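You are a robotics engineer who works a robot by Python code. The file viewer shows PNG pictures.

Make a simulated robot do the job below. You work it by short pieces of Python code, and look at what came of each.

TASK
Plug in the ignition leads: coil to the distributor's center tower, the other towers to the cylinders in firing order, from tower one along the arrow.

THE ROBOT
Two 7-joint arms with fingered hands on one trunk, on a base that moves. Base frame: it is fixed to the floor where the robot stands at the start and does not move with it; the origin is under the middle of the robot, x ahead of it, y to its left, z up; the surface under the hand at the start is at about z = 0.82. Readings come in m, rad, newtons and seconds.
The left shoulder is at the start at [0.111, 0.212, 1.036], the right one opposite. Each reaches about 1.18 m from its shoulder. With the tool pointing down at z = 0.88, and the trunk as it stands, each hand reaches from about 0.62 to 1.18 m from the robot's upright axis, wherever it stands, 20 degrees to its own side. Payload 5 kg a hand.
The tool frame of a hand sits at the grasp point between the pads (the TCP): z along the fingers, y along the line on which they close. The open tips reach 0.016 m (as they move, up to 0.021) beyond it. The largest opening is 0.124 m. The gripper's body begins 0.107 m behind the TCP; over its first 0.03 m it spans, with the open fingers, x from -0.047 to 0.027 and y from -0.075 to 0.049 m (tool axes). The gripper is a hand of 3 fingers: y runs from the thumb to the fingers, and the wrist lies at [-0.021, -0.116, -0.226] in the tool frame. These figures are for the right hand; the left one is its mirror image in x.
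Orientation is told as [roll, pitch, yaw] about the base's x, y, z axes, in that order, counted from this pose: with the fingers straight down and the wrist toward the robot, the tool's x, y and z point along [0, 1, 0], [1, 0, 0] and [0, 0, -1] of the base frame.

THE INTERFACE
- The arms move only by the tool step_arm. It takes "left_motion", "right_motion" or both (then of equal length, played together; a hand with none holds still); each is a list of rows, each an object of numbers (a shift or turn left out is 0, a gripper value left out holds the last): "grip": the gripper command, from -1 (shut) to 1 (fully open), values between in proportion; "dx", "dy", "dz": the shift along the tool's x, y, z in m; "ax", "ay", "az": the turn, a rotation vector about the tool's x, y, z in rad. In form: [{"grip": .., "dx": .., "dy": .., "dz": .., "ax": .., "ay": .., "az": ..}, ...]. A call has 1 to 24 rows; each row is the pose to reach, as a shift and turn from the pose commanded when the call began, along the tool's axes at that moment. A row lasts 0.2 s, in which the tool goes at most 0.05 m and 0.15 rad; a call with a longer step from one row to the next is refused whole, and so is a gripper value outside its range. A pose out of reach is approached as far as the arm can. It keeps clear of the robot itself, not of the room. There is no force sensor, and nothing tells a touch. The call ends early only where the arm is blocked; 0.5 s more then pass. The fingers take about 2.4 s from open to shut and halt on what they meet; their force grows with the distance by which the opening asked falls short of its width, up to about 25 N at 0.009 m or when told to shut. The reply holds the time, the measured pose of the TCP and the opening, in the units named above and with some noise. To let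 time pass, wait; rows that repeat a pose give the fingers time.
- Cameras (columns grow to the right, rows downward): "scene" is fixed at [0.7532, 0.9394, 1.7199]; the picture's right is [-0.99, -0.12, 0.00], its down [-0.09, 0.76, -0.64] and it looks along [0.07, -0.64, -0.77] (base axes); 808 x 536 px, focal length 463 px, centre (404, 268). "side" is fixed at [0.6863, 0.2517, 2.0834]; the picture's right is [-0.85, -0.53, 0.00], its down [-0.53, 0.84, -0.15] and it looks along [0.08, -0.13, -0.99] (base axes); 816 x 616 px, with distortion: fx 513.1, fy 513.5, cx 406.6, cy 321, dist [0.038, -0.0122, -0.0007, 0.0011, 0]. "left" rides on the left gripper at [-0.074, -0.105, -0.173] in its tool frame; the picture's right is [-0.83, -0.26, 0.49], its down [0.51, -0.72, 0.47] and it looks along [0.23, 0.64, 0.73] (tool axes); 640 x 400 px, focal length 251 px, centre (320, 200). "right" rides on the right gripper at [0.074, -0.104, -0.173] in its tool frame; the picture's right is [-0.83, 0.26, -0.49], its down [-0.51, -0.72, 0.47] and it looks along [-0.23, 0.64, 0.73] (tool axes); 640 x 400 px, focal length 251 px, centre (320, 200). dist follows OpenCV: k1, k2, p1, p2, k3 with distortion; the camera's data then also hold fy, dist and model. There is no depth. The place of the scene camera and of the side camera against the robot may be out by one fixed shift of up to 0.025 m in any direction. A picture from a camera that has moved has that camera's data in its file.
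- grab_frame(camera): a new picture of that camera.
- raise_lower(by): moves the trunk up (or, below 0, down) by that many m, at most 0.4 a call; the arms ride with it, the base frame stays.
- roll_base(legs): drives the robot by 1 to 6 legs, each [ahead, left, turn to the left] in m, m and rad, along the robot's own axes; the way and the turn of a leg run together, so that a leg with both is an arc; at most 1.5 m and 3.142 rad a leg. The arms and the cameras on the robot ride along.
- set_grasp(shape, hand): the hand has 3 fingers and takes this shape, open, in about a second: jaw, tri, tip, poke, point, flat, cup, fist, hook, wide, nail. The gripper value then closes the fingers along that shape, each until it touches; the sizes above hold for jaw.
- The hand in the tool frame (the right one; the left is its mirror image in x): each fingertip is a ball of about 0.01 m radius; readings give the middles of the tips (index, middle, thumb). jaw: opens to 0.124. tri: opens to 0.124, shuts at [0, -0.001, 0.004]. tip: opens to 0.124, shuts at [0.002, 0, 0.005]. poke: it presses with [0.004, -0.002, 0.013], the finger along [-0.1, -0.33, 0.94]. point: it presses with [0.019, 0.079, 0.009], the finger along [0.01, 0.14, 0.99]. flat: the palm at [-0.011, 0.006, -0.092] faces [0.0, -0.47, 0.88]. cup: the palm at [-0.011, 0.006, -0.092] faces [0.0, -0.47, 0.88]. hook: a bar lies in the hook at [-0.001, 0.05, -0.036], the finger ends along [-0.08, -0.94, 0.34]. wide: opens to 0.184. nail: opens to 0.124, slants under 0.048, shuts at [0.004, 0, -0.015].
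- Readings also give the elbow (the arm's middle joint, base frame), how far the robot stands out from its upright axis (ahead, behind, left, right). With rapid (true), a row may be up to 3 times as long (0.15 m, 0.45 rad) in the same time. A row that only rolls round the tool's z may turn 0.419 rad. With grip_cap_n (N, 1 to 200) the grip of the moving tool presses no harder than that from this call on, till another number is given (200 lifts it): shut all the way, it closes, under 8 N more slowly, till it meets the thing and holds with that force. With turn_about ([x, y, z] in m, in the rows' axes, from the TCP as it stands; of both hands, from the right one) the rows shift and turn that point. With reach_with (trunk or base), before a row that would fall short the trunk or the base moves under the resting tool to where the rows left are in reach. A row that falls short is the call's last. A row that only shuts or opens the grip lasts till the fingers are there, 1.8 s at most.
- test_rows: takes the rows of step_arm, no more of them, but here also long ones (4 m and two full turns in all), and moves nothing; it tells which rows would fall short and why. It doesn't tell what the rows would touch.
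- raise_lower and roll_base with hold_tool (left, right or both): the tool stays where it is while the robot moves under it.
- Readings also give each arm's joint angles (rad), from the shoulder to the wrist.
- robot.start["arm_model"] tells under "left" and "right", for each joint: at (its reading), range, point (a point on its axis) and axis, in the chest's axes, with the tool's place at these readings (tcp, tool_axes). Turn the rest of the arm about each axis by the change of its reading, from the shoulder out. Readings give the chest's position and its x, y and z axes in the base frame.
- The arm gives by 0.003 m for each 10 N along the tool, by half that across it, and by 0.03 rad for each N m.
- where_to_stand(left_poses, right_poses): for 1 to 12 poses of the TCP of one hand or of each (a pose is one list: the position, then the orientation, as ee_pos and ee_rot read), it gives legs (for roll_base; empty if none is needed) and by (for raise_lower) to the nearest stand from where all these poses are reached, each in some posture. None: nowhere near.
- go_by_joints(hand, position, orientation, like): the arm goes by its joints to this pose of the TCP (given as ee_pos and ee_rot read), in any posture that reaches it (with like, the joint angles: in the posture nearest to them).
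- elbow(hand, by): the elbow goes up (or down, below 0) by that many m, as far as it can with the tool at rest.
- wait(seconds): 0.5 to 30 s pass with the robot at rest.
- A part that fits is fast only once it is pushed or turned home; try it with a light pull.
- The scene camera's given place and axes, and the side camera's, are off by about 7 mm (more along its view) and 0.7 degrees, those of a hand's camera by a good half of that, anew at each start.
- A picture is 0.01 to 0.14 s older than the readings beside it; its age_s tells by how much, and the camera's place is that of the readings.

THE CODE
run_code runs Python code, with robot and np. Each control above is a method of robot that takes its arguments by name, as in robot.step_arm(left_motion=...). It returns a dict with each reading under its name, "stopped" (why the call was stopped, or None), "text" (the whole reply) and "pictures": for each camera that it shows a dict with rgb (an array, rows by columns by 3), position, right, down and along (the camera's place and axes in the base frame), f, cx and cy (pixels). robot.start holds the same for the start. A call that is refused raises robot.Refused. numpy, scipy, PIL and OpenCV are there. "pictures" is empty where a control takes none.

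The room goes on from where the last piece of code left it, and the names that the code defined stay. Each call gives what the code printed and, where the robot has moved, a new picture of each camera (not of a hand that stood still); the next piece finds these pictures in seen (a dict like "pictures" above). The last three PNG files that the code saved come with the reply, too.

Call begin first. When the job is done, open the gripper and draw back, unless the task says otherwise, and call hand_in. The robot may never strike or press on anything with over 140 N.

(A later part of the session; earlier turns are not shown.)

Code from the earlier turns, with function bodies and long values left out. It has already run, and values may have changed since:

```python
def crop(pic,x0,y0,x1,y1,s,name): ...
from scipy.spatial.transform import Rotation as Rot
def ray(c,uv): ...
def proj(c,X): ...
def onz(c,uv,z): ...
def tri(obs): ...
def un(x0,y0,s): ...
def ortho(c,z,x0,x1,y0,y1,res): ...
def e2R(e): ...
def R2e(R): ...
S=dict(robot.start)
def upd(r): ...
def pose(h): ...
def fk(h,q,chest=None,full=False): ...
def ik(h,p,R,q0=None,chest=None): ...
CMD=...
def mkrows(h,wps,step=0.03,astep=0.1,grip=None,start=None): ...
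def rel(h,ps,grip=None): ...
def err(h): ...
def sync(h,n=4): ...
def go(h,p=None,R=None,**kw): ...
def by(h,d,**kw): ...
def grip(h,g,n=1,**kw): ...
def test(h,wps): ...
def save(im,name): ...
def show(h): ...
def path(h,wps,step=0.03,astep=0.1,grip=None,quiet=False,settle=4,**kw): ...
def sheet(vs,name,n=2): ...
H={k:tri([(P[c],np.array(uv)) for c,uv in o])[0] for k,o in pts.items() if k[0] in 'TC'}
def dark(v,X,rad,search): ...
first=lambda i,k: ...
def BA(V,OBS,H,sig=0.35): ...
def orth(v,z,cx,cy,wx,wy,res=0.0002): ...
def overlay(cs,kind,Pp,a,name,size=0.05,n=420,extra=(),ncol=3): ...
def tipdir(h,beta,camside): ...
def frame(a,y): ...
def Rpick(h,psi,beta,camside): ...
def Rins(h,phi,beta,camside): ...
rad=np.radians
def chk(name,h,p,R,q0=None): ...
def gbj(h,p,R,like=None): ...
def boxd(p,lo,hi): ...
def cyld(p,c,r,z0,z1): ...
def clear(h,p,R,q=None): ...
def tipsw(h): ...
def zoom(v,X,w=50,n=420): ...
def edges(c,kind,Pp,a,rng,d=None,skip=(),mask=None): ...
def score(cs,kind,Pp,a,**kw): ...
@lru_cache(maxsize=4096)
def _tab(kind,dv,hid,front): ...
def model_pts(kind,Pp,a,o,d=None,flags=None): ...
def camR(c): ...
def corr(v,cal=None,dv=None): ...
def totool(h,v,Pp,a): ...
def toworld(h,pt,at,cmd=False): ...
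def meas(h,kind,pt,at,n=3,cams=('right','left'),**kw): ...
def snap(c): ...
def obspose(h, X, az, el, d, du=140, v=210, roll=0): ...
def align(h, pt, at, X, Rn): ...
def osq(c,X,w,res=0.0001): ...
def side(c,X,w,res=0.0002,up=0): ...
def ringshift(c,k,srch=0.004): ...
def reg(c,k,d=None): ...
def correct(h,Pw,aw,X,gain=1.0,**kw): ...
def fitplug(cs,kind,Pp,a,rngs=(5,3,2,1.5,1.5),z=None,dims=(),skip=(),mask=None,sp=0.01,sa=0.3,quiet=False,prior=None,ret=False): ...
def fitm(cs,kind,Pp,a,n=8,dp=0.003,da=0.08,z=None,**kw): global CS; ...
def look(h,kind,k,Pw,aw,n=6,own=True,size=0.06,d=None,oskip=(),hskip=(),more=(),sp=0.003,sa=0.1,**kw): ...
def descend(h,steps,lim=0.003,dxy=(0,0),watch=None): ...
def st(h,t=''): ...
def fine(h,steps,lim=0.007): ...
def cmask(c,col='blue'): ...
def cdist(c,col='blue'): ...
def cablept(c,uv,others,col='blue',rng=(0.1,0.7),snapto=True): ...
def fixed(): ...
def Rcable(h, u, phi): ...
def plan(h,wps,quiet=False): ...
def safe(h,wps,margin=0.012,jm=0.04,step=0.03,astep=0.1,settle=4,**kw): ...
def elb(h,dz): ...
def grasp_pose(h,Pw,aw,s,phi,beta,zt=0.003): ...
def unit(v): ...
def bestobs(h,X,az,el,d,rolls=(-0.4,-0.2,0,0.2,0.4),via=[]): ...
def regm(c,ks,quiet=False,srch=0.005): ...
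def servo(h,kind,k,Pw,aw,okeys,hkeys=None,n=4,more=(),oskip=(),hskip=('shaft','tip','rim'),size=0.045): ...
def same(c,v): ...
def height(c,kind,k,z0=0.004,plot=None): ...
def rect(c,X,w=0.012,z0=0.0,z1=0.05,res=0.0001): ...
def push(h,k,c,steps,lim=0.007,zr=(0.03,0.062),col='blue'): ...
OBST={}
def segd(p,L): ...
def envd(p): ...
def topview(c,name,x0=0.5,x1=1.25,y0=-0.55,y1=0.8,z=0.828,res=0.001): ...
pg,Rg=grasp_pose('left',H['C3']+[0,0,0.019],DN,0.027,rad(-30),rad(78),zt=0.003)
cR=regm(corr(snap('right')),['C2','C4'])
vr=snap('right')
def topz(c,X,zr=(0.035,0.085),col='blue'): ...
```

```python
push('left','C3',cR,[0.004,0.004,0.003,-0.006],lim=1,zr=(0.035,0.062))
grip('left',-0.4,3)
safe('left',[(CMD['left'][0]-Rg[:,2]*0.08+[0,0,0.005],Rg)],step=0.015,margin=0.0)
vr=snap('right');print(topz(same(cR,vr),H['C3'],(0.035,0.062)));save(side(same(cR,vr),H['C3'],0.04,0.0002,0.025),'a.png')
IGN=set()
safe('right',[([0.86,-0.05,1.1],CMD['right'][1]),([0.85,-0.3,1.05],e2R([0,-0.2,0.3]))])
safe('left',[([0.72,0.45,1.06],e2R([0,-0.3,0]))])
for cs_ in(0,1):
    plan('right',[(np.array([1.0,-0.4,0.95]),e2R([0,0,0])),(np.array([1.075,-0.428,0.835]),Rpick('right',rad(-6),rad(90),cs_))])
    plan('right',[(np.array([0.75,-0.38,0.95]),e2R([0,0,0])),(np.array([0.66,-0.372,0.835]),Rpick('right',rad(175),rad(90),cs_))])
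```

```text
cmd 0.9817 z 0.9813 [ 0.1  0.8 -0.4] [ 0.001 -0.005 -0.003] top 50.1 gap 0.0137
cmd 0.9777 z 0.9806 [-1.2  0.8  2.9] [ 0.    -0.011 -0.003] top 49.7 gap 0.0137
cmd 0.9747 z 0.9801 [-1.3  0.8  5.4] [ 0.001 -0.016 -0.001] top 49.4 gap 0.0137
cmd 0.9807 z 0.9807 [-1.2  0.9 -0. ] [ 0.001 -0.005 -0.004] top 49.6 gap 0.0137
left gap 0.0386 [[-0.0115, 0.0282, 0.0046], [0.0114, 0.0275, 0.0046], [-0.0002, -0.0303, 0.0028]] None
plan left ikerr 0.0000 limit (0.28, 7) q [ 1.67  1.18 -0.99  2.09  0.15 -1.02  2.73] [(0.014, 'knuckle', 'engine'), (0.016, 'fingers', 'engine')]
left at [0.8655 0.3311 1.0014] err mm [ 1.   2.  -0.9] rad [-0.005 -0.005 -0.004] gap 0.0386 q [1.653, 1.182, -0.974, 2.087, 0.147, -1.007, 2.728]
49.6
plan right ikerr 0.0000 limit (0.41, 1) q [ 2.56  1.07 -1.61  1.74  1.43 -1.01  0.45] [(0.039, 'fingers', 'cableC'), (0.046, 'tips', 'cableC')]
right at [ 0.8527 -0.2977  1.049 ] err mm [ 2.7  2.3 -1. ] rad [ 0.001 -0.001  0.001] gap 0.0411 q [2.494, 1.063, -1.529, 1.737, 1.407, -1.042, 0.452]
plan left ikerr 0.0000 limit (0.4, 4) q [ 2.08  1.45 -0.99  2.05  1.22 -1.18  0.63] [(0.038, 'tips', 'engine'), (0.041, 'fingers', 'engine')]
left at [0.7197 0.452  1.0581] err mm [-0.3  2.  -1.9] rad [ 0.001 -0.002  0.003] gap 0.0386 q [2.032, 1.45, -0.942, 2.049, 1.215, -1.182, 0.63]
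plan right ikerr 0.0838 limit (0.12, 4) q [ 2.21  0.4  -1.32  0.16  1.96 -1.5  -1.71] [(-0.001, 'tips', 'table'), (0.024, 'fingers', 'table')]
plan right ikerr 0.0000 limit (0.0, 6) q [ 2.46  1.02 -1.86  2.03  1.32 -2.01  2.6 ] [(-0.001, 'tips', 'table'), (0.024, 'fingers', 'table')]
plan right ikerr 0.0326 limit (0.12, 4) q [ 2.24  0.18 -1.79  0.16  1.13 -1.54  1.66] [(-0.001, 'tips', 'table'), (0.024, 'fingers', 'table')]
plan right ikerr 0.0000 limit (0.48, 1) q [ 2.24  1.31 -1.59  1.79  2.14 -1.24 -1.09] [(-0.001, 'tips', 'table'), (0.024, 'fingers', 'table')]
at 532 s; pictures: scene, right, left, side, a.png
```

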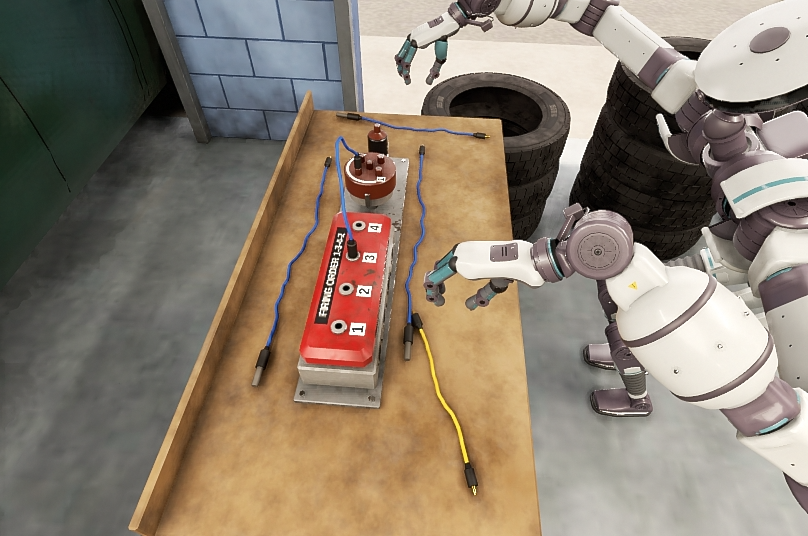

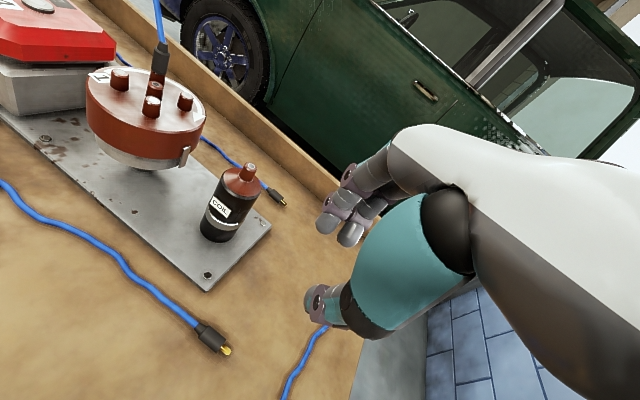

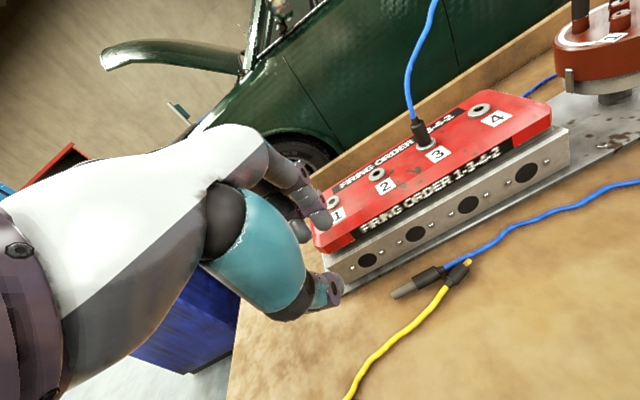

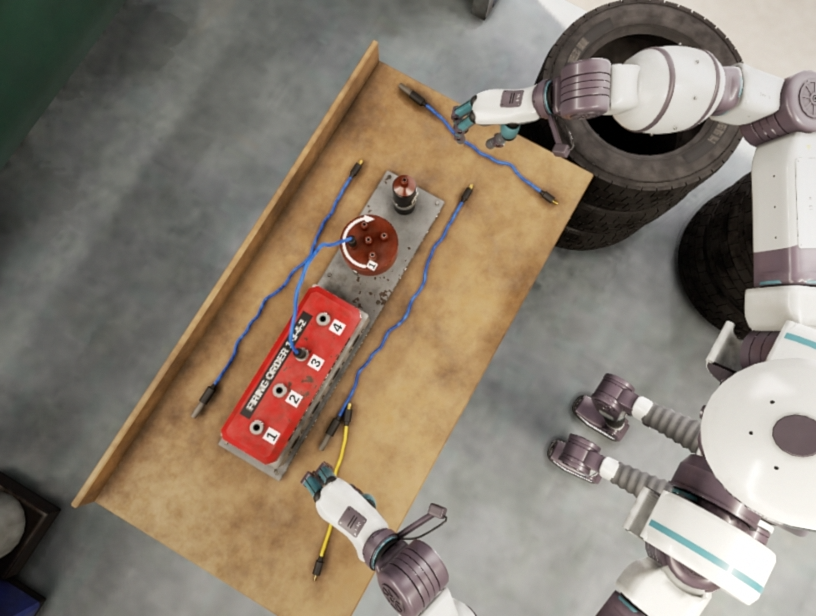

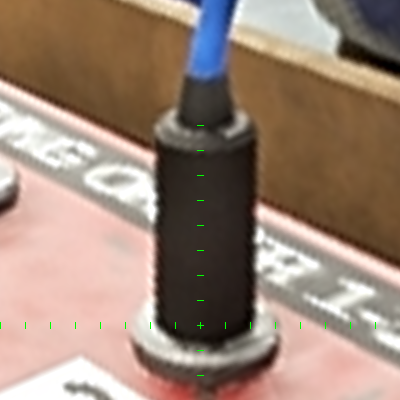

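```python
def base(dx,dy=0,dth=0):
    e={h:err(h) for h in CMD};b0=list(S['robot x, y, heading'])
    r=upd(robot.roll_base(legs=[[dx,dy,dth]]));print(r['stopped'],b0,S['robot x, y, heading'],S['chest position'])
    for h in CMD:
        p,R=pose(h);CMD[h]=(p-e[h][0]*0.5,R)
safe('left',[([0.66,0.5,1.08],e2R([0,-0.3,0]))])
base(0.13)
RD=Rpick('right',rad(-6),rad(90),0)
ok=safe('right',[([1.05,-0.42,0.97],e2R([0,0,0.7])),([1.04,-0.428,0.88],RD)])
vr=snap('right');cr=corr(vr);F=fixed()
Pb,ab=fitm([cr,dict(F[0],free=0.003),dict(F[1],free=0.003)],'boot',[1.098,-0.431,0.8297],[1,-0.12,0],z=0.8297,dp=0.003)
overlay(CS,'boot',Pb,ab,'a.png',0.07,n=400)
```

```text
plan left ikerr 0.0000 limit (0.43, 4) q [ 2.05  1.61 -0.92  2.08  1.36 -1.14  0.53] [(0.175, 'tips', 'engine'), (0.177, 'fingers', 'engine')]
left at [0.6587 0.5002 1.0766] err mm [-1.3  0.2 -3.4] rad [ 0.001 -0.002  0.003] gap 0.0386 q [2.021, 1.623, -0.904, 2.086, 1.36, -1.129, 0.531]
None [0.002, -0.0, 0.003] [0.133, -0.0029, -0.005] [0.2184, 0.0018, 1.0721]
plan right ikerr 0.0000 limit (0.41, 6) q [ 2.21  0.74 -1.38  0.75  2.07 -1.6  -1.42] [(0.044, 'tips', 'table'), (0.069, 'fingers', 'table')]
right at [ 1.042  -0.4281  0.879 ] err mm [ 2.  -0.1 -1. ] rad [ 0.002  0.004 -0.001] gap 0.0411 q [2.203, 0.738, -1.372, 0.744, 2.068, -1.602, -1.421]
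score 76.2 boot P [ 1.097  -0.4304  0.8297] a [ 0.9882 -0.1511  0.0244] sd mm [0.5 0.5 0.4] [0.01  0.012 0.013] off [[0.6, 0.9, -1.3], [0.7, 0.1, 0.2]]
at 540 s; pictures: scene, right, left, side, a.png
```

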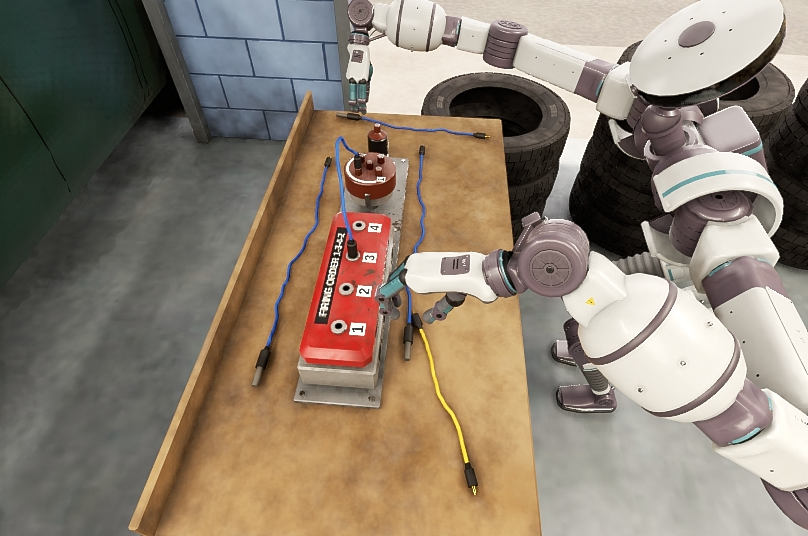

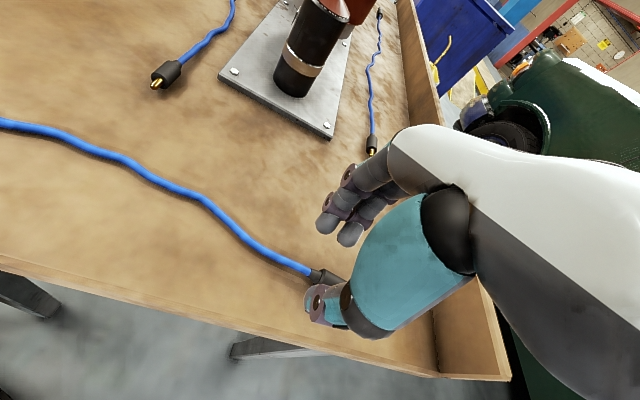

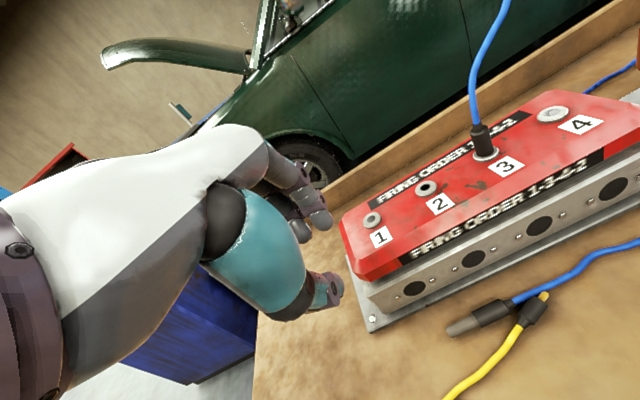

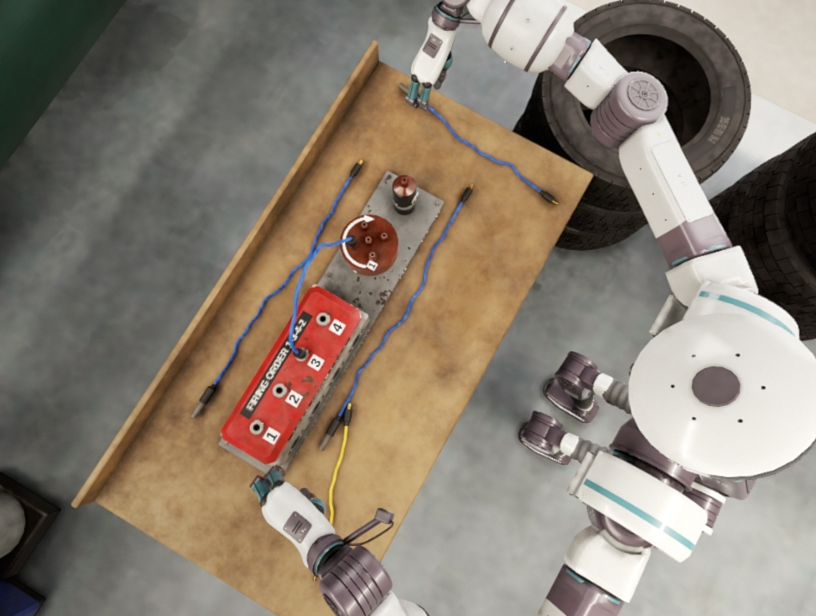

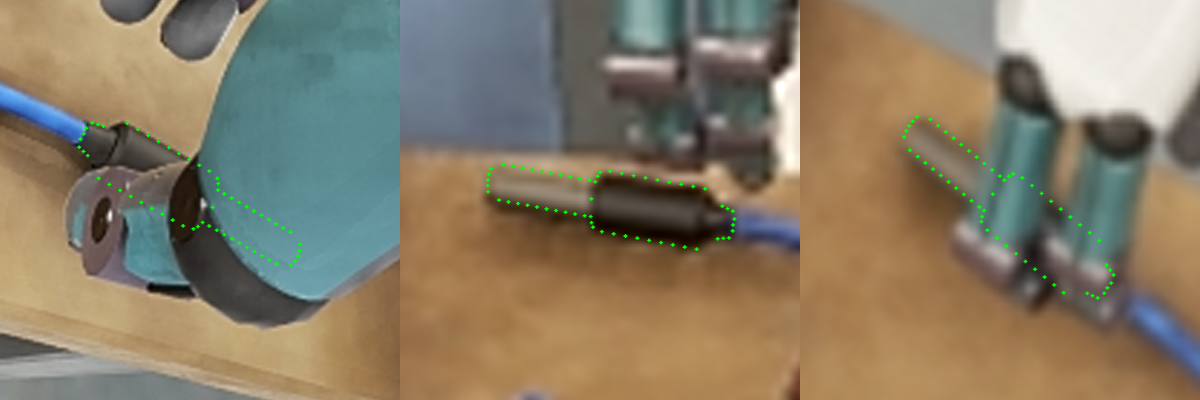

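```python
def pick(h,Pb,ab,s,camside,beta=90,op=-0.42,cap=10):
    R=Rpick(h,np.arctan2(ab[1],ab[0]),rad(beta),camside);C=Pb-unit([ab[0],ab[1],0])*s
    grip(h,op,2)
    if not safe(h,[(np.r_[C[:2],0.862],R)],margin=0.005,step=0.02):return False
    e=err(h)[0];C=C-np.r_[e[:2]*0.6,0];e0=e[2]
    go(h,np.r_[C[:2],0.843],R,step=0.01,quiet=True)
    for z in(0.839,0.8365,0.8345,0.8325,0.831):
        go(h,np.r_[C[:2],z],R,quiet=True,settle=3);e=err(h)[0];print('  z',pose(h)[0],np.round(e*1000,1))
        if e[2]>2.0 and z<0.838:break
    if pose(h)[0][2]>0.8395:print('stands too high');return False
    grip(h,-1,3,grip_cap_n=cap)
    by(h,[0,0,0.022],step=0.005,quiet=True);print('lifted, gap',S[h+'_finger_gap'],S[h+'_fingertips'])
    return S[h+'_finger_gap']>0.006
ok=pick('right',Pb,ab,0.025,0)
if ok: grip('right',-1,2,grip_cap_n=18)
```

```text
right gap 0.0359 [[0.0112, 0.0269, 0.0051], [-0.0126, 0.028, 0.0053], [-0.0004, -0.0275, 0.0041]] None
plan right ikerr 0.0000 limit (0.41, 6) q [ 2.2   0.64 -1.38  0.55  2.05 -1.6  -1.48] [(0.026, 'tips', 'table'), (0.051, 'fingers', 'table')]
right at [ 1.0743 -0.4273  0.8619] err mm [ 2.1 -0.7 -0.1] rad [-0.002  0.004 -0.001] gap 0.036 q [2.199, 0.625, -1.365, 0.531, 2.037, -1.607, -1.482]
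  z [ 1.0734 -0.4241  0.8385] [ 2.4  2.1 -0.5]
  z [ 1.0732 -0.4253  0.8363] [ 2.2  0.9 -0.2]
  z [ 1.0728 -0.4252  0.8359] [1.8 1.  1.4]
  z [ 1.0723 -0.425   0.8357] [1.3 1.2 3.2]
  z [ 1.0724 -0.4251  0.8359] [1.4 1.1 4.9]
right gap 0.0141 [[0.0123, 0.0163, 0.0052], [-0.0119, 0.0157, 0.0051], [0.0004, -0.0227, 0.0059]] None
lifted, gap 0.0127 [[0.0118, 0.0148, 0.0056], [-0.0119, 0.0157, 0.0051], [0.0003, -0.0203, 0.0037]]
right gap 0.0127 [[0.0118, 0.0148, 0.0056], [-0.0128, 0.0149, 0.0053], [0.0003, -0.0203, 0.0037]] None
at 552 s; pictures: scene, right, side
```

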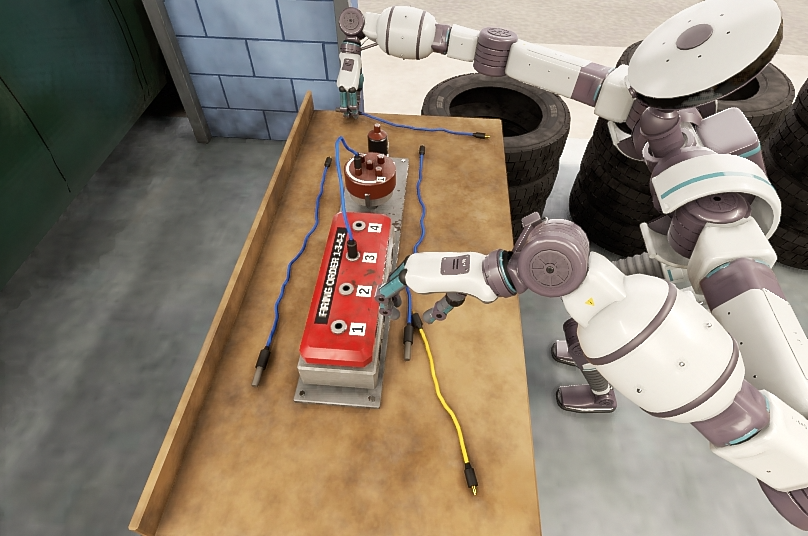

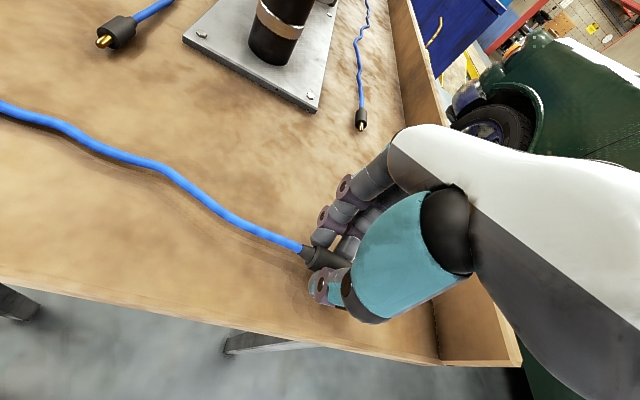

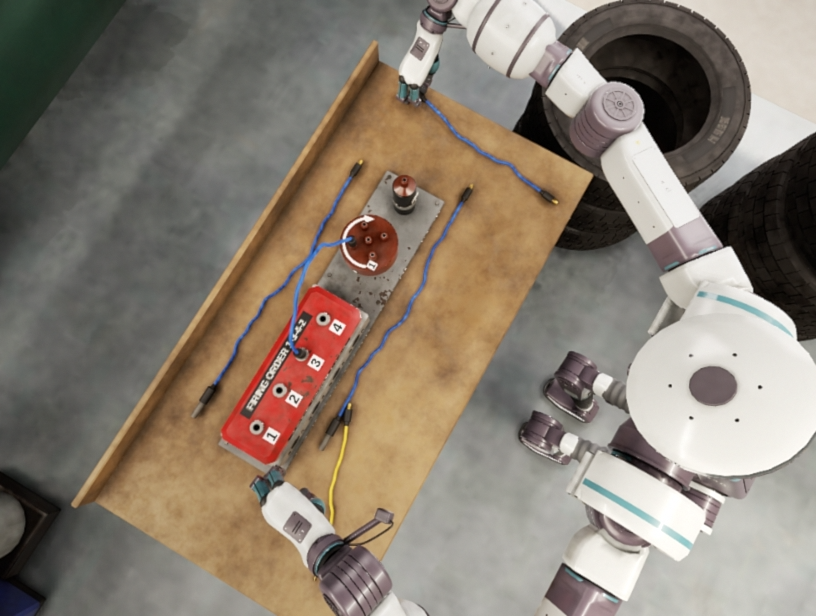

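```python
RP=lambda psi:Rpick('right',rad(psi),rad(90),0)
wps=[([1.06,-0.42,0.93],RP(-5)),([1.02,-0.37,1.0],RP(5)),([0.93,-0.24,1.05],RP(25)),([0.83,-0.11,1.04],RP(42)),([0.765,-0.03,0.94],RP(52)),([0.735,0.04,0.865],RP(55))]
safe('right',wps,step=0.02,astep=0.07)
```

```text
plan right ikerr 0.0000 limit (0.19, 6) q [ 2.16  0.51 -1.42  1.76  2.16 -1.5  -1.26] [(0.029, 'tips', 'table'), (0.054, 'fingers', 'table')]
right at [0.7393 0.0427 0.8663] err mm [4.3 2.7 1.3] rad [ 0.004 -0.003 -0.001] gap 0.012 q [2.154, 0.501, -1.415, 1.752, 2.147, -1.503, -1.267]
at 564 s; pictures: scene, right, side
```

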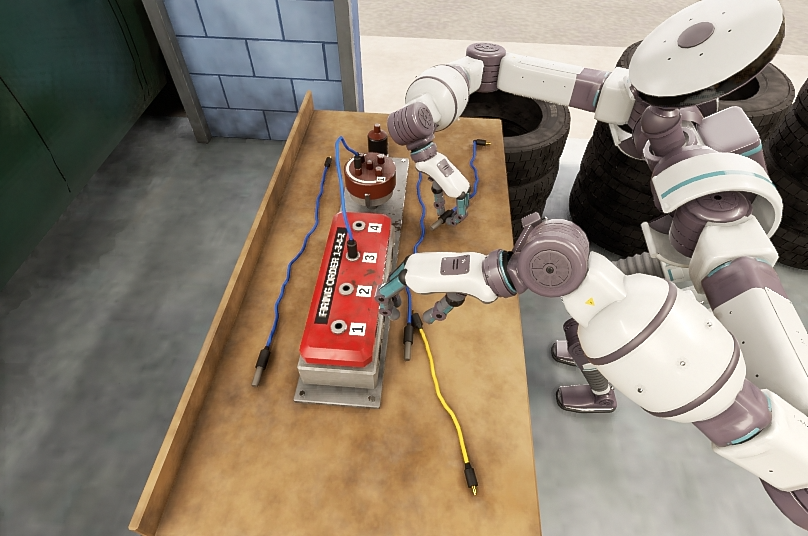

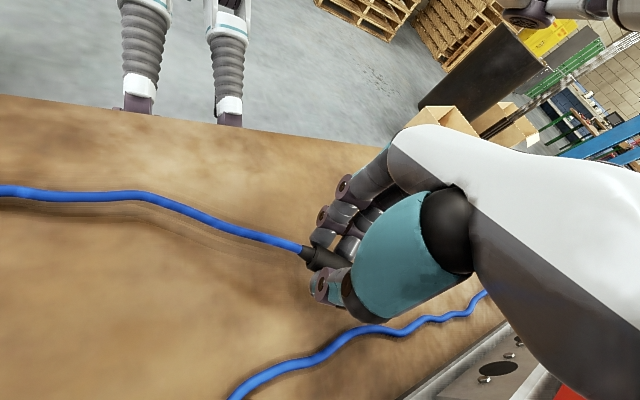

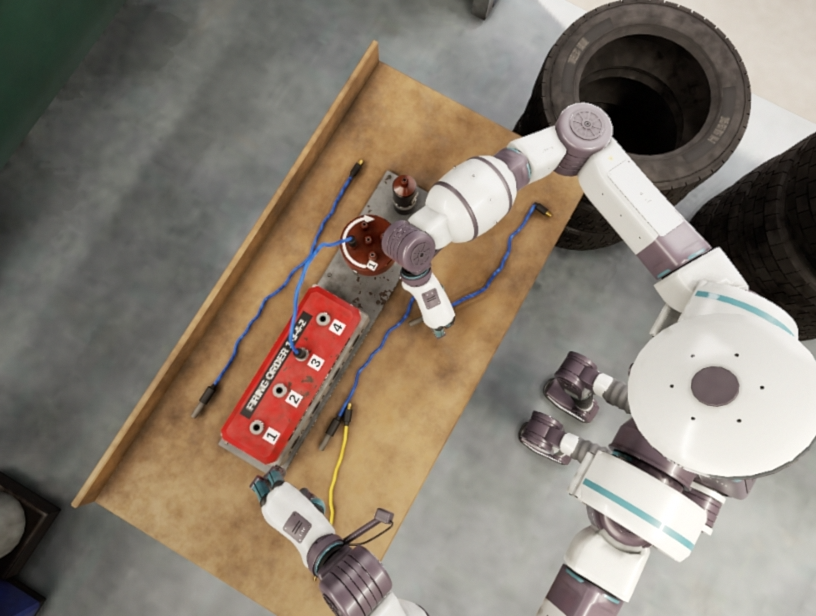

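```python
if safe('right',[([0.722,0.075,0.862],RP(70))],step=0.02,astep=0.07):
    go('right',np.r_[CMD['right'][0][:2],0.8375],step=0.006)
    grip('right',-0.42,3)
    safe('right',[(CMD['right'][0]+[0,0,0.07],RP(70)),([0.82,-0.15,1.06],RP(10)),([0.88,-0.28,1.08],e2R([0,-0.2,0.4]))],margin=-0.002)
    base(-0.11)
    RL=Rpick('left',rad(70),rad(90),0)
    safe('left',[([0.72,0.3,1.0],e2R([0,-0.2,0])),([0.71,0.14,0.89],RL)])
    vl=snap('left');cl=corr(vl);F=fixed()
    Pb,ab=fitm([cl,dict(F[0],free=0.003),dict(F[1],free=0.003)],'boot',[0.733,0.10,0.8297],[np.cos(rad(70)),np.sin(rad(70)),0],z=0.8297,dp=0.004)
    overlay(CS,'boot',Pb,ab,'a.png',0.07,n=400)
```

```text
plan right ikerr 0.0000 limit (0.39, 6) q [ 2.15  0.38 -1.42  1.7   2.16 -1.62 -1.42] [(0.026, 'tips', 'table'), (0.051, 'fingers', 'table')]
right at [0.7256 0.0771 0.8622] err mm [3.6 2.1 0.2] rad [-0.     0.    -0.001] gap 0.012 q [2.162, 0.382, -1.428, 1.695, 2.169, -1.618, -1.428]
right at [0.7247 0.0752 0.8371] err mm [ 2.7  0.2 -0.4] rad [-0.     0.    -0.001] gap 0.012 q [2.129, 0.386, -1.438, 1.702, 2.136, -1.606, -1.44]
right gap 0.0352 [[0.0126, 0.0278, 0.0049], [-0.0121, 0.0268, 0.0051], [0.0007, -0.0291, 0.0036]] None
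plan right ikerr 0.0000 limit (0.35, 6) q [ 2.52  1.19 -1.43  1.96  1.49 -1.13  0.44] [(0.025, 'tips', 'table'), (0.05, 'fingers', 'table')]
right at [ 0.8821 -0.279   1.0793] err mm [ 2.1  1.  -0.7] rad [ 0.    -0.001  0.002] gap 0.0352 q [2.429, 1.182, -1.335, 1.96, 1.466, -1.154, 0.442]
None [0.1331, -0.0029, -0.005] [0.0185, 0.002, -0.003] [0.1066, 0.0006, 1.0736]
plan left ikerr 0.0000 limit (0.28, 4) q [ 1.94  0.95 -1.11  2.18  1.09 -1.41  0.82] [(0.054, 'tips', 'table'), (0.079, 'fingers', 'table')]
left at [0.7094 0.1386 0.889 ] err mm [-0.6 -1.4 -1. ] rad [-0.001 -0.002 -0.003] gap 0.0383 q [1.929, 0.944, -1.091, 2.185, 1.091, -1.419, 0.813]
score 82.9 boot P [0.7313 0.0999 0.8297] a [0.3022 0.9532 0.0101] sd mm [0.3 0.3 0.4] [0.011 0.01  0.016] off [[2.2, 4.5, -3.9], [-0.4, 0.9, -0.2]]
at 583 s; pictures: scene, right, left, side, a.png
```

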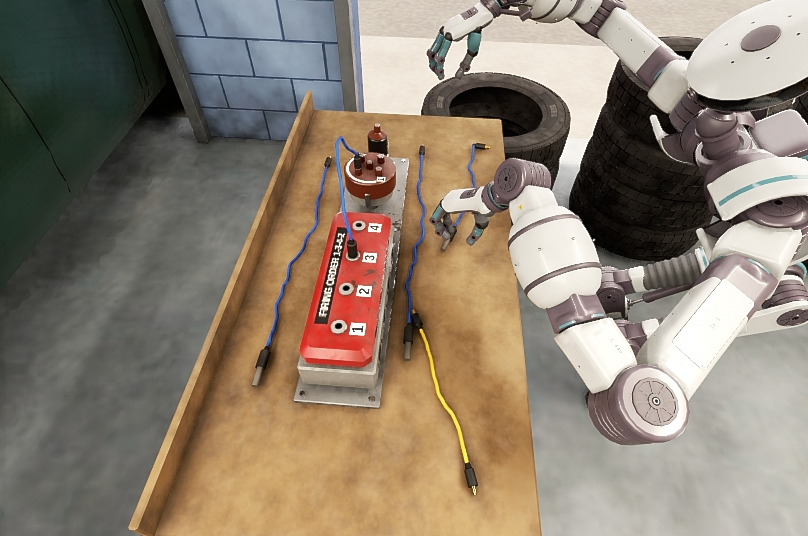

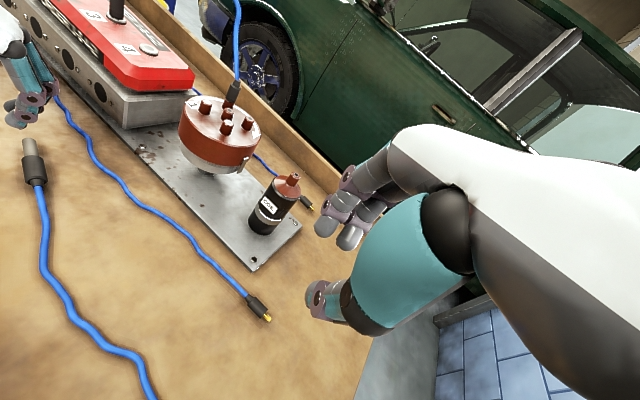

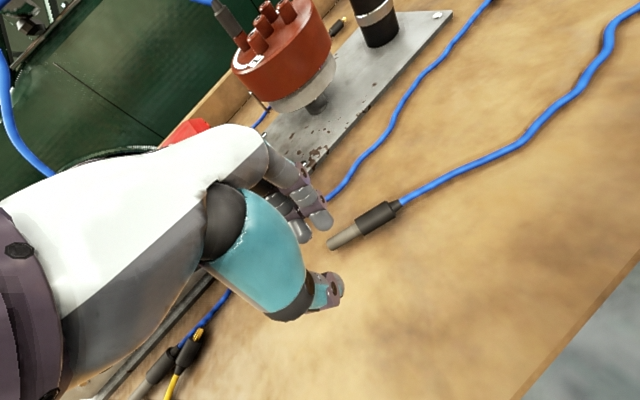

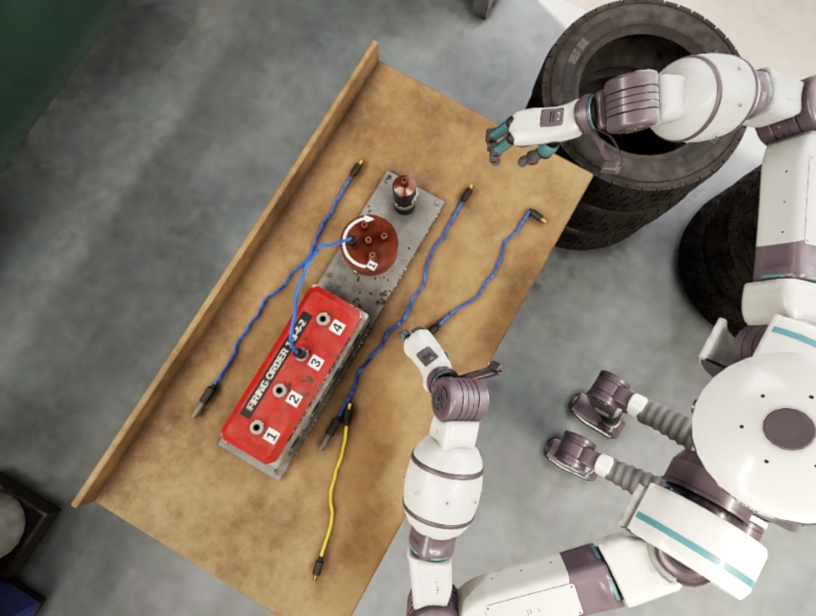

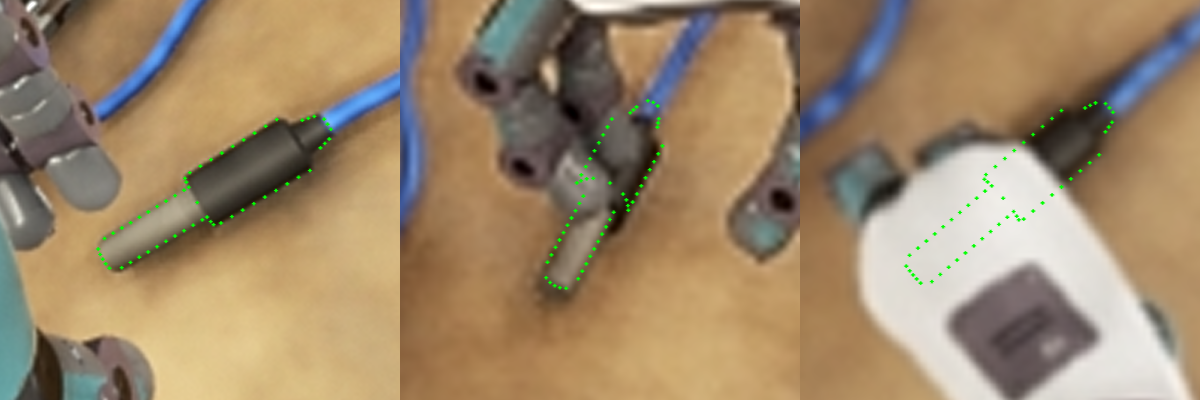

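```python
ok=pick('left',Pb,ab,0.026,0,beta=88)
if ok:
    grip('left',-1,2,grip_cap_n=18)
    R0_=CMD['left'][1];Rn=Rins('left',rad(-45),rad(88),0)
    Rm=R0_@Rot.from_rotvec(Rot.from_matrix(R0_.T@Rn).as_rotvec()*0.5).as_matrix()
    safe('left',[([0.73,0.085,0.92],R0_),([0.76,0.11,1.0],Rm),([0.82,0.16,1.05],Rn)],step=0.02,astep=0.07)
```

```text
left gap 0.0368 [[-0.0115, 0.0282, 0.0046], [0.0123, 0.0276, 0.0051], [0.0, -0.0287, 0.0027]] None
plan left ikerr 0.0000 limit (0.37, 4) q [ 1.93  0.78 -1.17  2.14  0.95 -1.5   0.93] [(0.026, 'tips', 'table'), (0.051, 'fingers', 'table')]
left at [0.7196 0.0738 0.8611] err mm [-3.9 -1.3 -0.9] rad [-0.001 -0.001 -0.004] gap 0.0371 q [1.937, 0.787, -1.168, 2.154, 0.953, -1.496, 0.937]
  z [0.7208 0.0741 0.8377] [-5.  -1.8 -1.3]
  z [0.723  0.075  0.8365] [-2.8 -0.9  0. ]
  z [0.7231 0.0748 0.8369] [-2.7 -1.1  2.4]
  z [0.7222 0.0745 0.8354] [-3.6 -1.4  2.9]
  z [0.7227 0.0737 0.8344] [-3.1 -2.2  3.4]
left gap 0.0264 [[-0.0121, 0.0223, 0.0042], [0.0118, 0.0202, 0.0029], [-0.0009, -0.0178, 0.0023]] None
lifted, gap 0.0205 [[-0.0128, 0.0206, 0.005], [0.0131, 0.0187, 0.0047], [-0.0009, -0.0178, 0.0023]]
left gap 0.0188 [[-0.0121, 0.019, 0.0049], [0.0122, 0.0182, 0.0044], [-0.0009, -0.0167, 0.0034]] None
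plan left ikerr 0.0000 limit (0.24, 4) q [ 1.28  0.78 -0.48  2.26  0.12 -1.04  2.38] [(0.039, 'tips', 'table'), (0.045, 'forearm', 'table')]
left at [0.8174 0.1589 1.0497] err mm [-2.6 -1.1 -0.3] rad [ 0.001 -0.001  0.001] gap 0.0178 q [1.314, 0.819, -0.527, 2.267, 0.11, -1.037, 2.435]
at 605 s; pictures: scene, left, side
```

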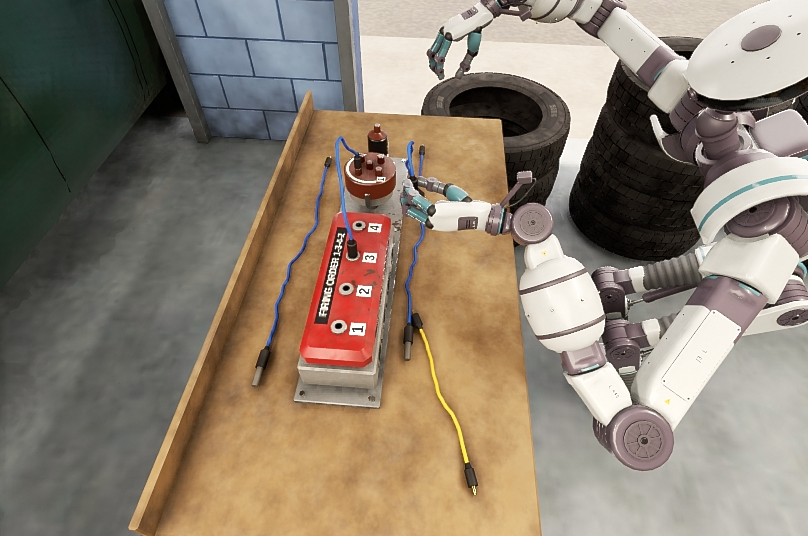

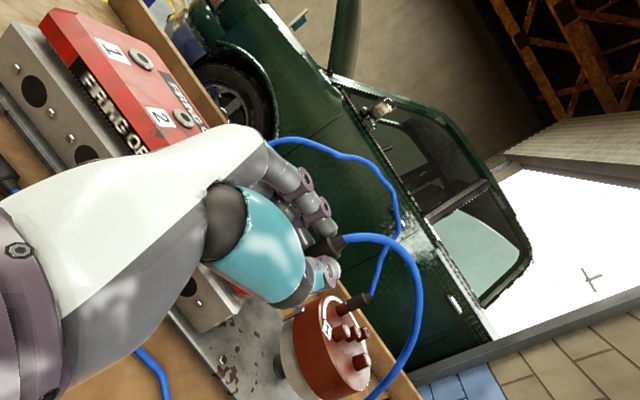

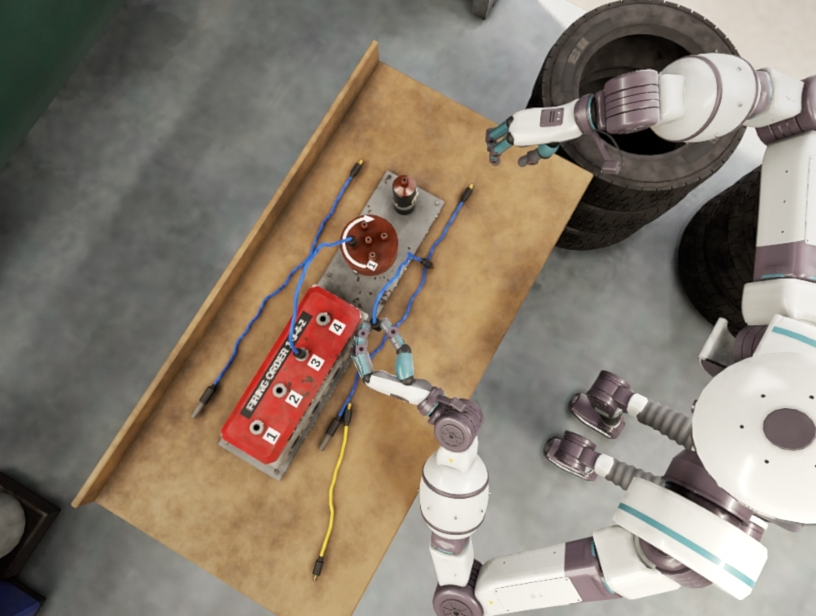

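```python
def trim(h,g=0.6):
    e=err(h)[0];CMD[h]=(CMD[h][0]+g*e,CMD[h][1])
trim('left',0.9)
pt,at=np.array([0.026,0.001,0.007]),tipdir('left',rad(88),0)
Rn=Rins('left',rad(-20),rad(88),0)
pa,Ra=align('left',pt,at,H['C4']+[0,0,0.055],Rn)
elb('left',0.07)
ok=safe('left',[([0.87,0.19,1.05],Ra),(pa+[0,0,0.008],Ra),(pa,Ra)],step=0.015,astep=0.06,margin=0.008)
vl=snap('left');cl=corr(vl);F=fixed();save(cl['rgb'],'a.png')
```

```text
elbow None [0.3557, 0.5853, 0.8707] [1.452, 0.944, -0.723, 2.267, 0.07, -1.021, 2.627] [-0.4 -0.   0.1]
plan left ikerr 0.0000 limit (0.32, 4) q [ 1.55  0.68 -0.8   1.99 -0.24 -1.36  2.65] [(0.001, 'forearm', 'table'), (0.009, 'fingers', 'cableC')]
NOT MOVED every row is in reach
left fingertips at the last pose, as now bent (base frame): [[0.944, 0.215, 1.05], [0.941, 0.214, 1.025], [0.929, 0.183, 1.038]]
at 607 s; pictures: scene, side, a.png
```

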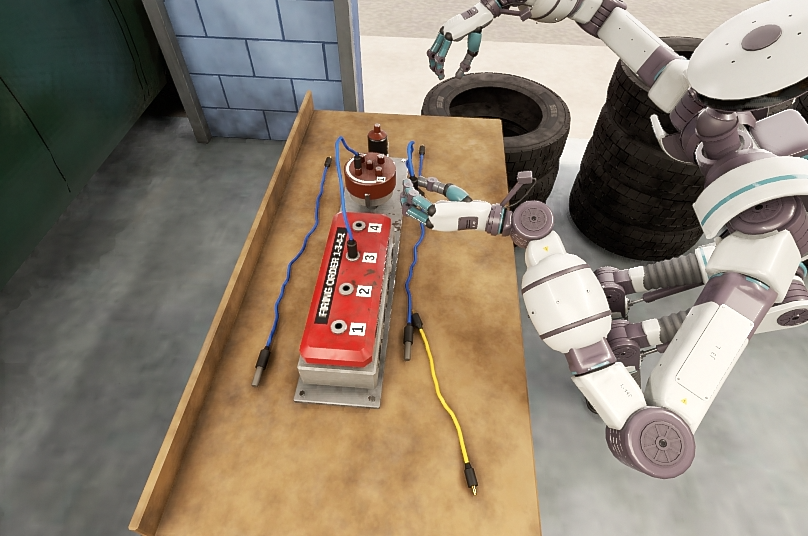

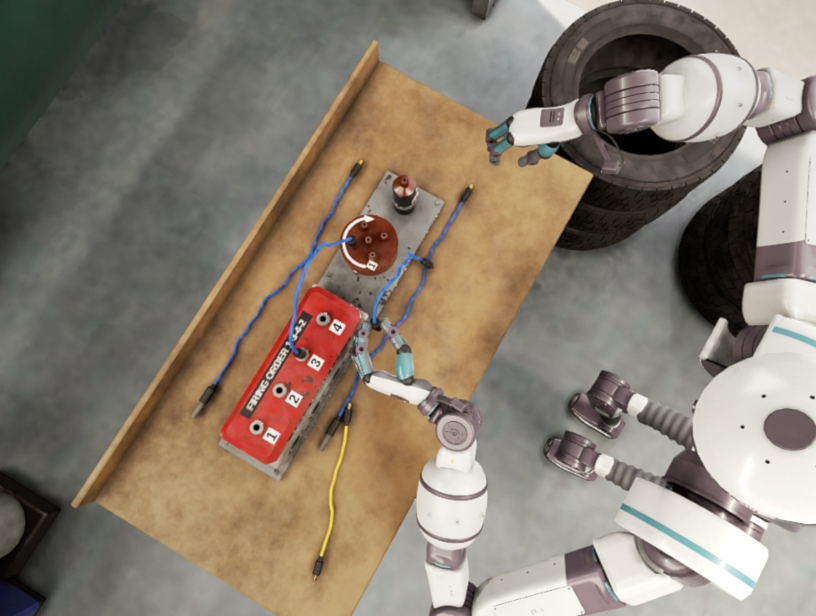

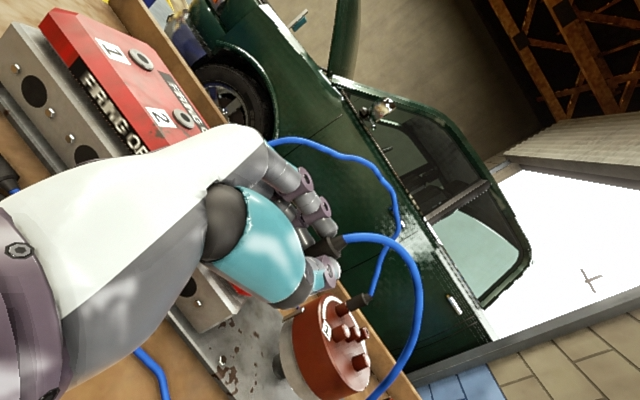

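```python
def trunk(dz):
    r=upd(robot.raise_lower(by=dz,hold_tool='both'));print(r['stopped'],S['chest position'],S['chest axes'][0],[np.round(err(h)[0]*1000,1) for h in CMD],S['left_elbow'],S['right_elbow'])
trunk(0.08)
ok=safe('left',[([0.87,0.19,1.05],Ra),(pa+[0,0,0.008],Ra),(pa,Ra)],step=0.015,astep=0.06,margin=0.008)
```

```text
None [0.0899, 0.0002, 1.1482] [0.8326, -0.0014, -0.5539] [array([ 1.7, -0.7, -0.5]), array([1.1, 0.7, 0.1])] [0.3239, 0.5825, 0.9173] [0.3089, -0.6431, 1.1673]
plan left ikerr 0.0000 limit (0.28, 7) q [ 1.38  0.66 -0.81  1.92 -0.36 -1.26  2.72] [(0.009, 'fingers', 'cableC'), (0.032, 'knuckle', 'cableC')]
left at [0.9313 0.2013 1.0364] err mm [-0.5  2.1 -0. ] rad [ 0.002  0.002 -0.003] gap 0.0174 q [1.299, 0.595, -0.684, 1.923, -0.382, -1.222, 2.616]
at 613 s; pictures: scene, left, side
```

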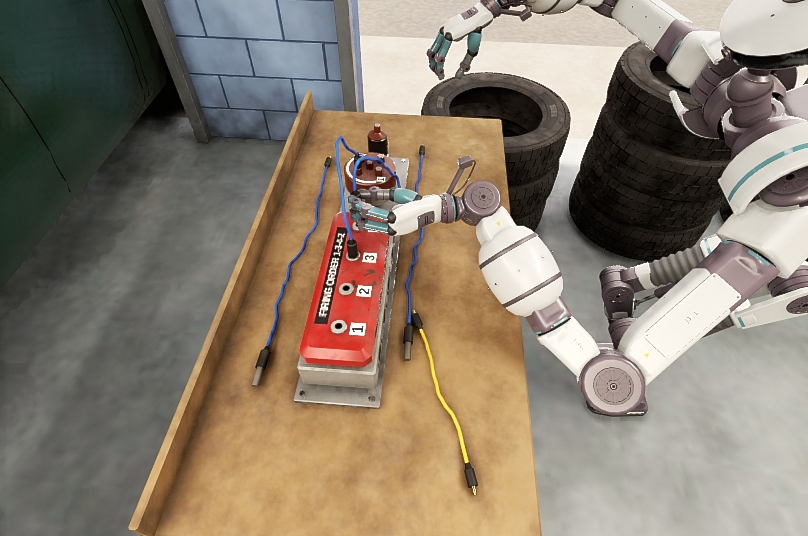

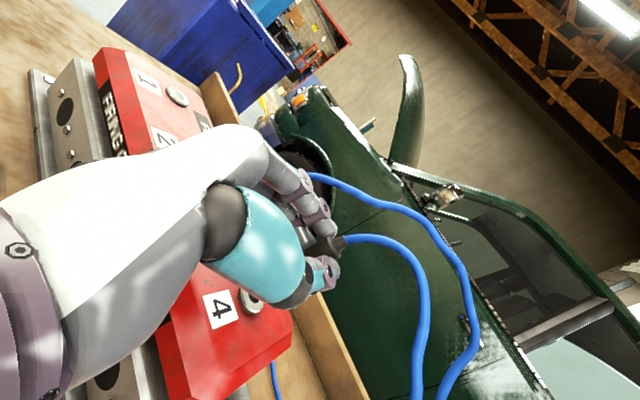

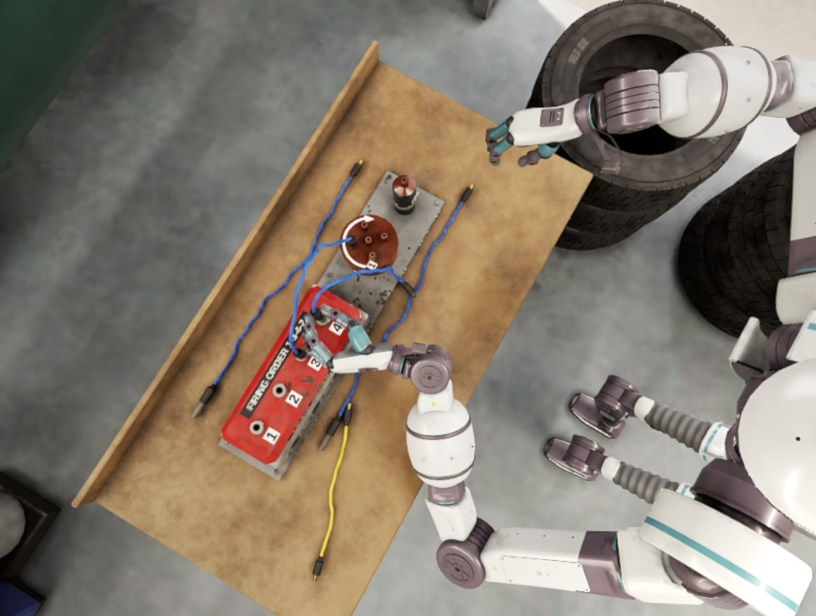

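```python
vl=snap('left');cl=corr(vl);F=fixed()
pl=[cablept(cl,uv,F,rng=(0.12,0.4)) for uv in[(360,238),(400,250),(422,290),(422,340),(416,392)]]
print(pl)
OBST['D']=np.array([p for p,s in pl]+[[0.885,0.045,0.98],[0.86,0.03,0.9],[0.82,0.03,0.83]])
for az,el,d in((-150,22,0.33),(-135,25,0.36)):bestobs('right',H['C4']+[0,0,0.02],az,el,d,rolls=(-0.5,0,0.5,1.0))
```

```text
[(array([0.9398, 0.1932, 1.0715]), -4.2), (array([0.9398, 0.17  , 1.0953]), -4.7), (array([0.9289, 0.139 , 1.0957]), -6.7), (array([0.9182, 0.115 , 1.0797]), -5.4), (array([0.9098, 0.0937, 1.0637]), -6.3)]
-150 -0.5 [0.887 0.07  1.098] [-0.7  -0.67  1.01] plan right ikerr 0.0000 limit (0.46, 4) q [ 2.1   0.6  -1.44  1.91  0.23 -0.87  0.8 ] [(0.026, 'tips', 'cableD'), (0.048, 'fingers', 'cableD')]
-150 0 [0.883 0.039 1.051] [-0.1  -0.76  0.42] plan right ikerr 0.0000 limit (0.46, 4) q [ 1.99  0.64 -1.38  1.95  0.19 -0.99  1.23] [(0.022, 'tips', 'cableD'), (0.036, 'fingers', 'cableD')]
-150 0.5 [0.863 0.031 1.   ] [ 0.46 -0.59 -0.13] plan right ikerr 0.0000 limit (0.44, 4) q [ 1.89  0.65 -1.35  1.99  0.2  -1.12  1.67] [(0.01, 'tips', 'cableD'), (0.032, 'fingers', 'cableD')]
-150 1.0 [0.833 0.047 0.956] [ 0.8  -0.25 -0.46] plan right ikerr 0.0000 limit (0.41, 4) q [ 1.81  0.63 -1.33  2.03  0.25 -1.23  2.11] [(0.011, 'fingers', 'cap'), (0.021, 'tips', 'cableD')]
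-135 -0.5 [0.907 0.046 1.116] [-0.67 -0.62  1.26] plan right ikerr 0.0000 limit (0.51, 4) q [ 2.14  0.68 -1.41  1.79  0.68 -0.49  0.37] [(0.049, 'tips', 'cableD'), (0.066, 'fingers', 'cableD')]
-135 0 [0.909 0.014 1.071] [-0.1  -0.71  0.68] plan right ikerr 0.0000 limit (0.52, 4) q [ 2.02  0.72 -1.33  1.81  0.6  -0.61  0.84] [(0.051, 'tips', 'cableD'), (0.061, 'fingers', 'cableC')]
-135 0.5 [ 0.891 -0.001  1.02 ] [ 0.42 -0.54  0.16] plan right ikerr 0.0000 limit (0.52, 4) q [ 1.94  0.75 -1.31  1.86  0.57 -0.74  1.3 ] [(0.025, 'tips', 'towers'), (0.051, 'fingers', 'cableC')]
-135 1.0 [0.856 0.005 0.977] [ 0.76 -0.22 -0.19] plan right ikerr 0.0000 limit (0.51, 4) q [ 1.87  0.76 -1.31  1.93  0.6  -0.87  1.77] [(0.009, 'tips', 'cap'), (0.01, 'fingers', 'towers')]
at 614 s; pictures: none, as the robot has not moved
```

```python
def regx(c,ks,**kw):
    # register on sockets; show them for a check
    c2=regm(c,ks,**kw);return c2
p,R=obspose('right',H['C4']+[0,0,0.02],rad(-125),rad(25),0.36,roll=0.0)
safe('right',[([0.85,-0.1,1.1],R),(p,R)])
cA=regm(corr(snap('right')),['C4'],srch=0.006)
p,R=obspose('right',H['C4']+[0,0,0.02],rad(-160),rad(22),0.33,roll=-0.1)
safe('right',[([0.86,0.0,1.07],R),(p,R)])
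cB=regm(corr(snap('right')),['C4'],srch=0.006)
cO=dict(regm(corr(snap('left')),['C1']),skip=('shaft','tip','rim'),free=0.001)
Pw,aw=fitm([cA,cB,cO],'boot',*toworld('left',pt,at),n=6,dp=0.002,da=0.04,sp=0.003,sa=0.1)
print('tip-hole',(Pw+aw*0.04-H['C4'])*1000)
overlay(CS,'boot',Pw,aw,'a.png',0.075,n=450,extra=[H['C4']])
```

```text
plan right ikerr 0.0000 limit (0.53, 4) q [ 2.07  0.7  -1.39  1.63  1.1  -0.37  0.34] [(0.029, 'tips', 'cableC'), (0.041, 'fingers', 'cableC')]
right at [0.9435 0.0129 1.0721] err mm [1.8 1.2 1.6] rad [-0.001  0.001 -0.002] gap 0.0352 q [2.072, 0.691, -1.377, 1.627, 1.098, -0.384, 0.337]
regm right [-2.9  2.7  0.8  4.3  1.6 10.8] res px [-0.1 -0.1]
plan right ikerr 0.0000 limit (0.47, 4) q [ 1.82  0.49 -1.16  2.    0.08 -1.3   1.01] [(0.033, 'tips', 'cableD'), (0.044, 'fingers', 'cableD')]
right at [0.86   0.0558 1.0616] err mm [1.4 0.7 0.2] rad [ 0.003 -0.002  0.   ] gap 0.0352 q [1.817, 0.496, -1.166, 1.993, 0.073, -1.285, 1.016]
regm right [-0.1  0.5  0.1  0.5  0.   1.1] res px [-0. -0.]
regm left [-0.8  0.5  0.1  0.7  0.8  2.5] res px [-0. -0.]
score 48.1 boot P [0.9445 0.2015 1.007 ] a [-0.0103 -0.0126 -0.9999] sd mm [0.5 0.3 0.4] [0.013 0.009 0.01 ] off [[-0.5, 0.6, -1.2]]
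tip-hole [ 6.2041  2.9603 11.858 ]
at 621 s; pictures: scene, right, side, a.png
```

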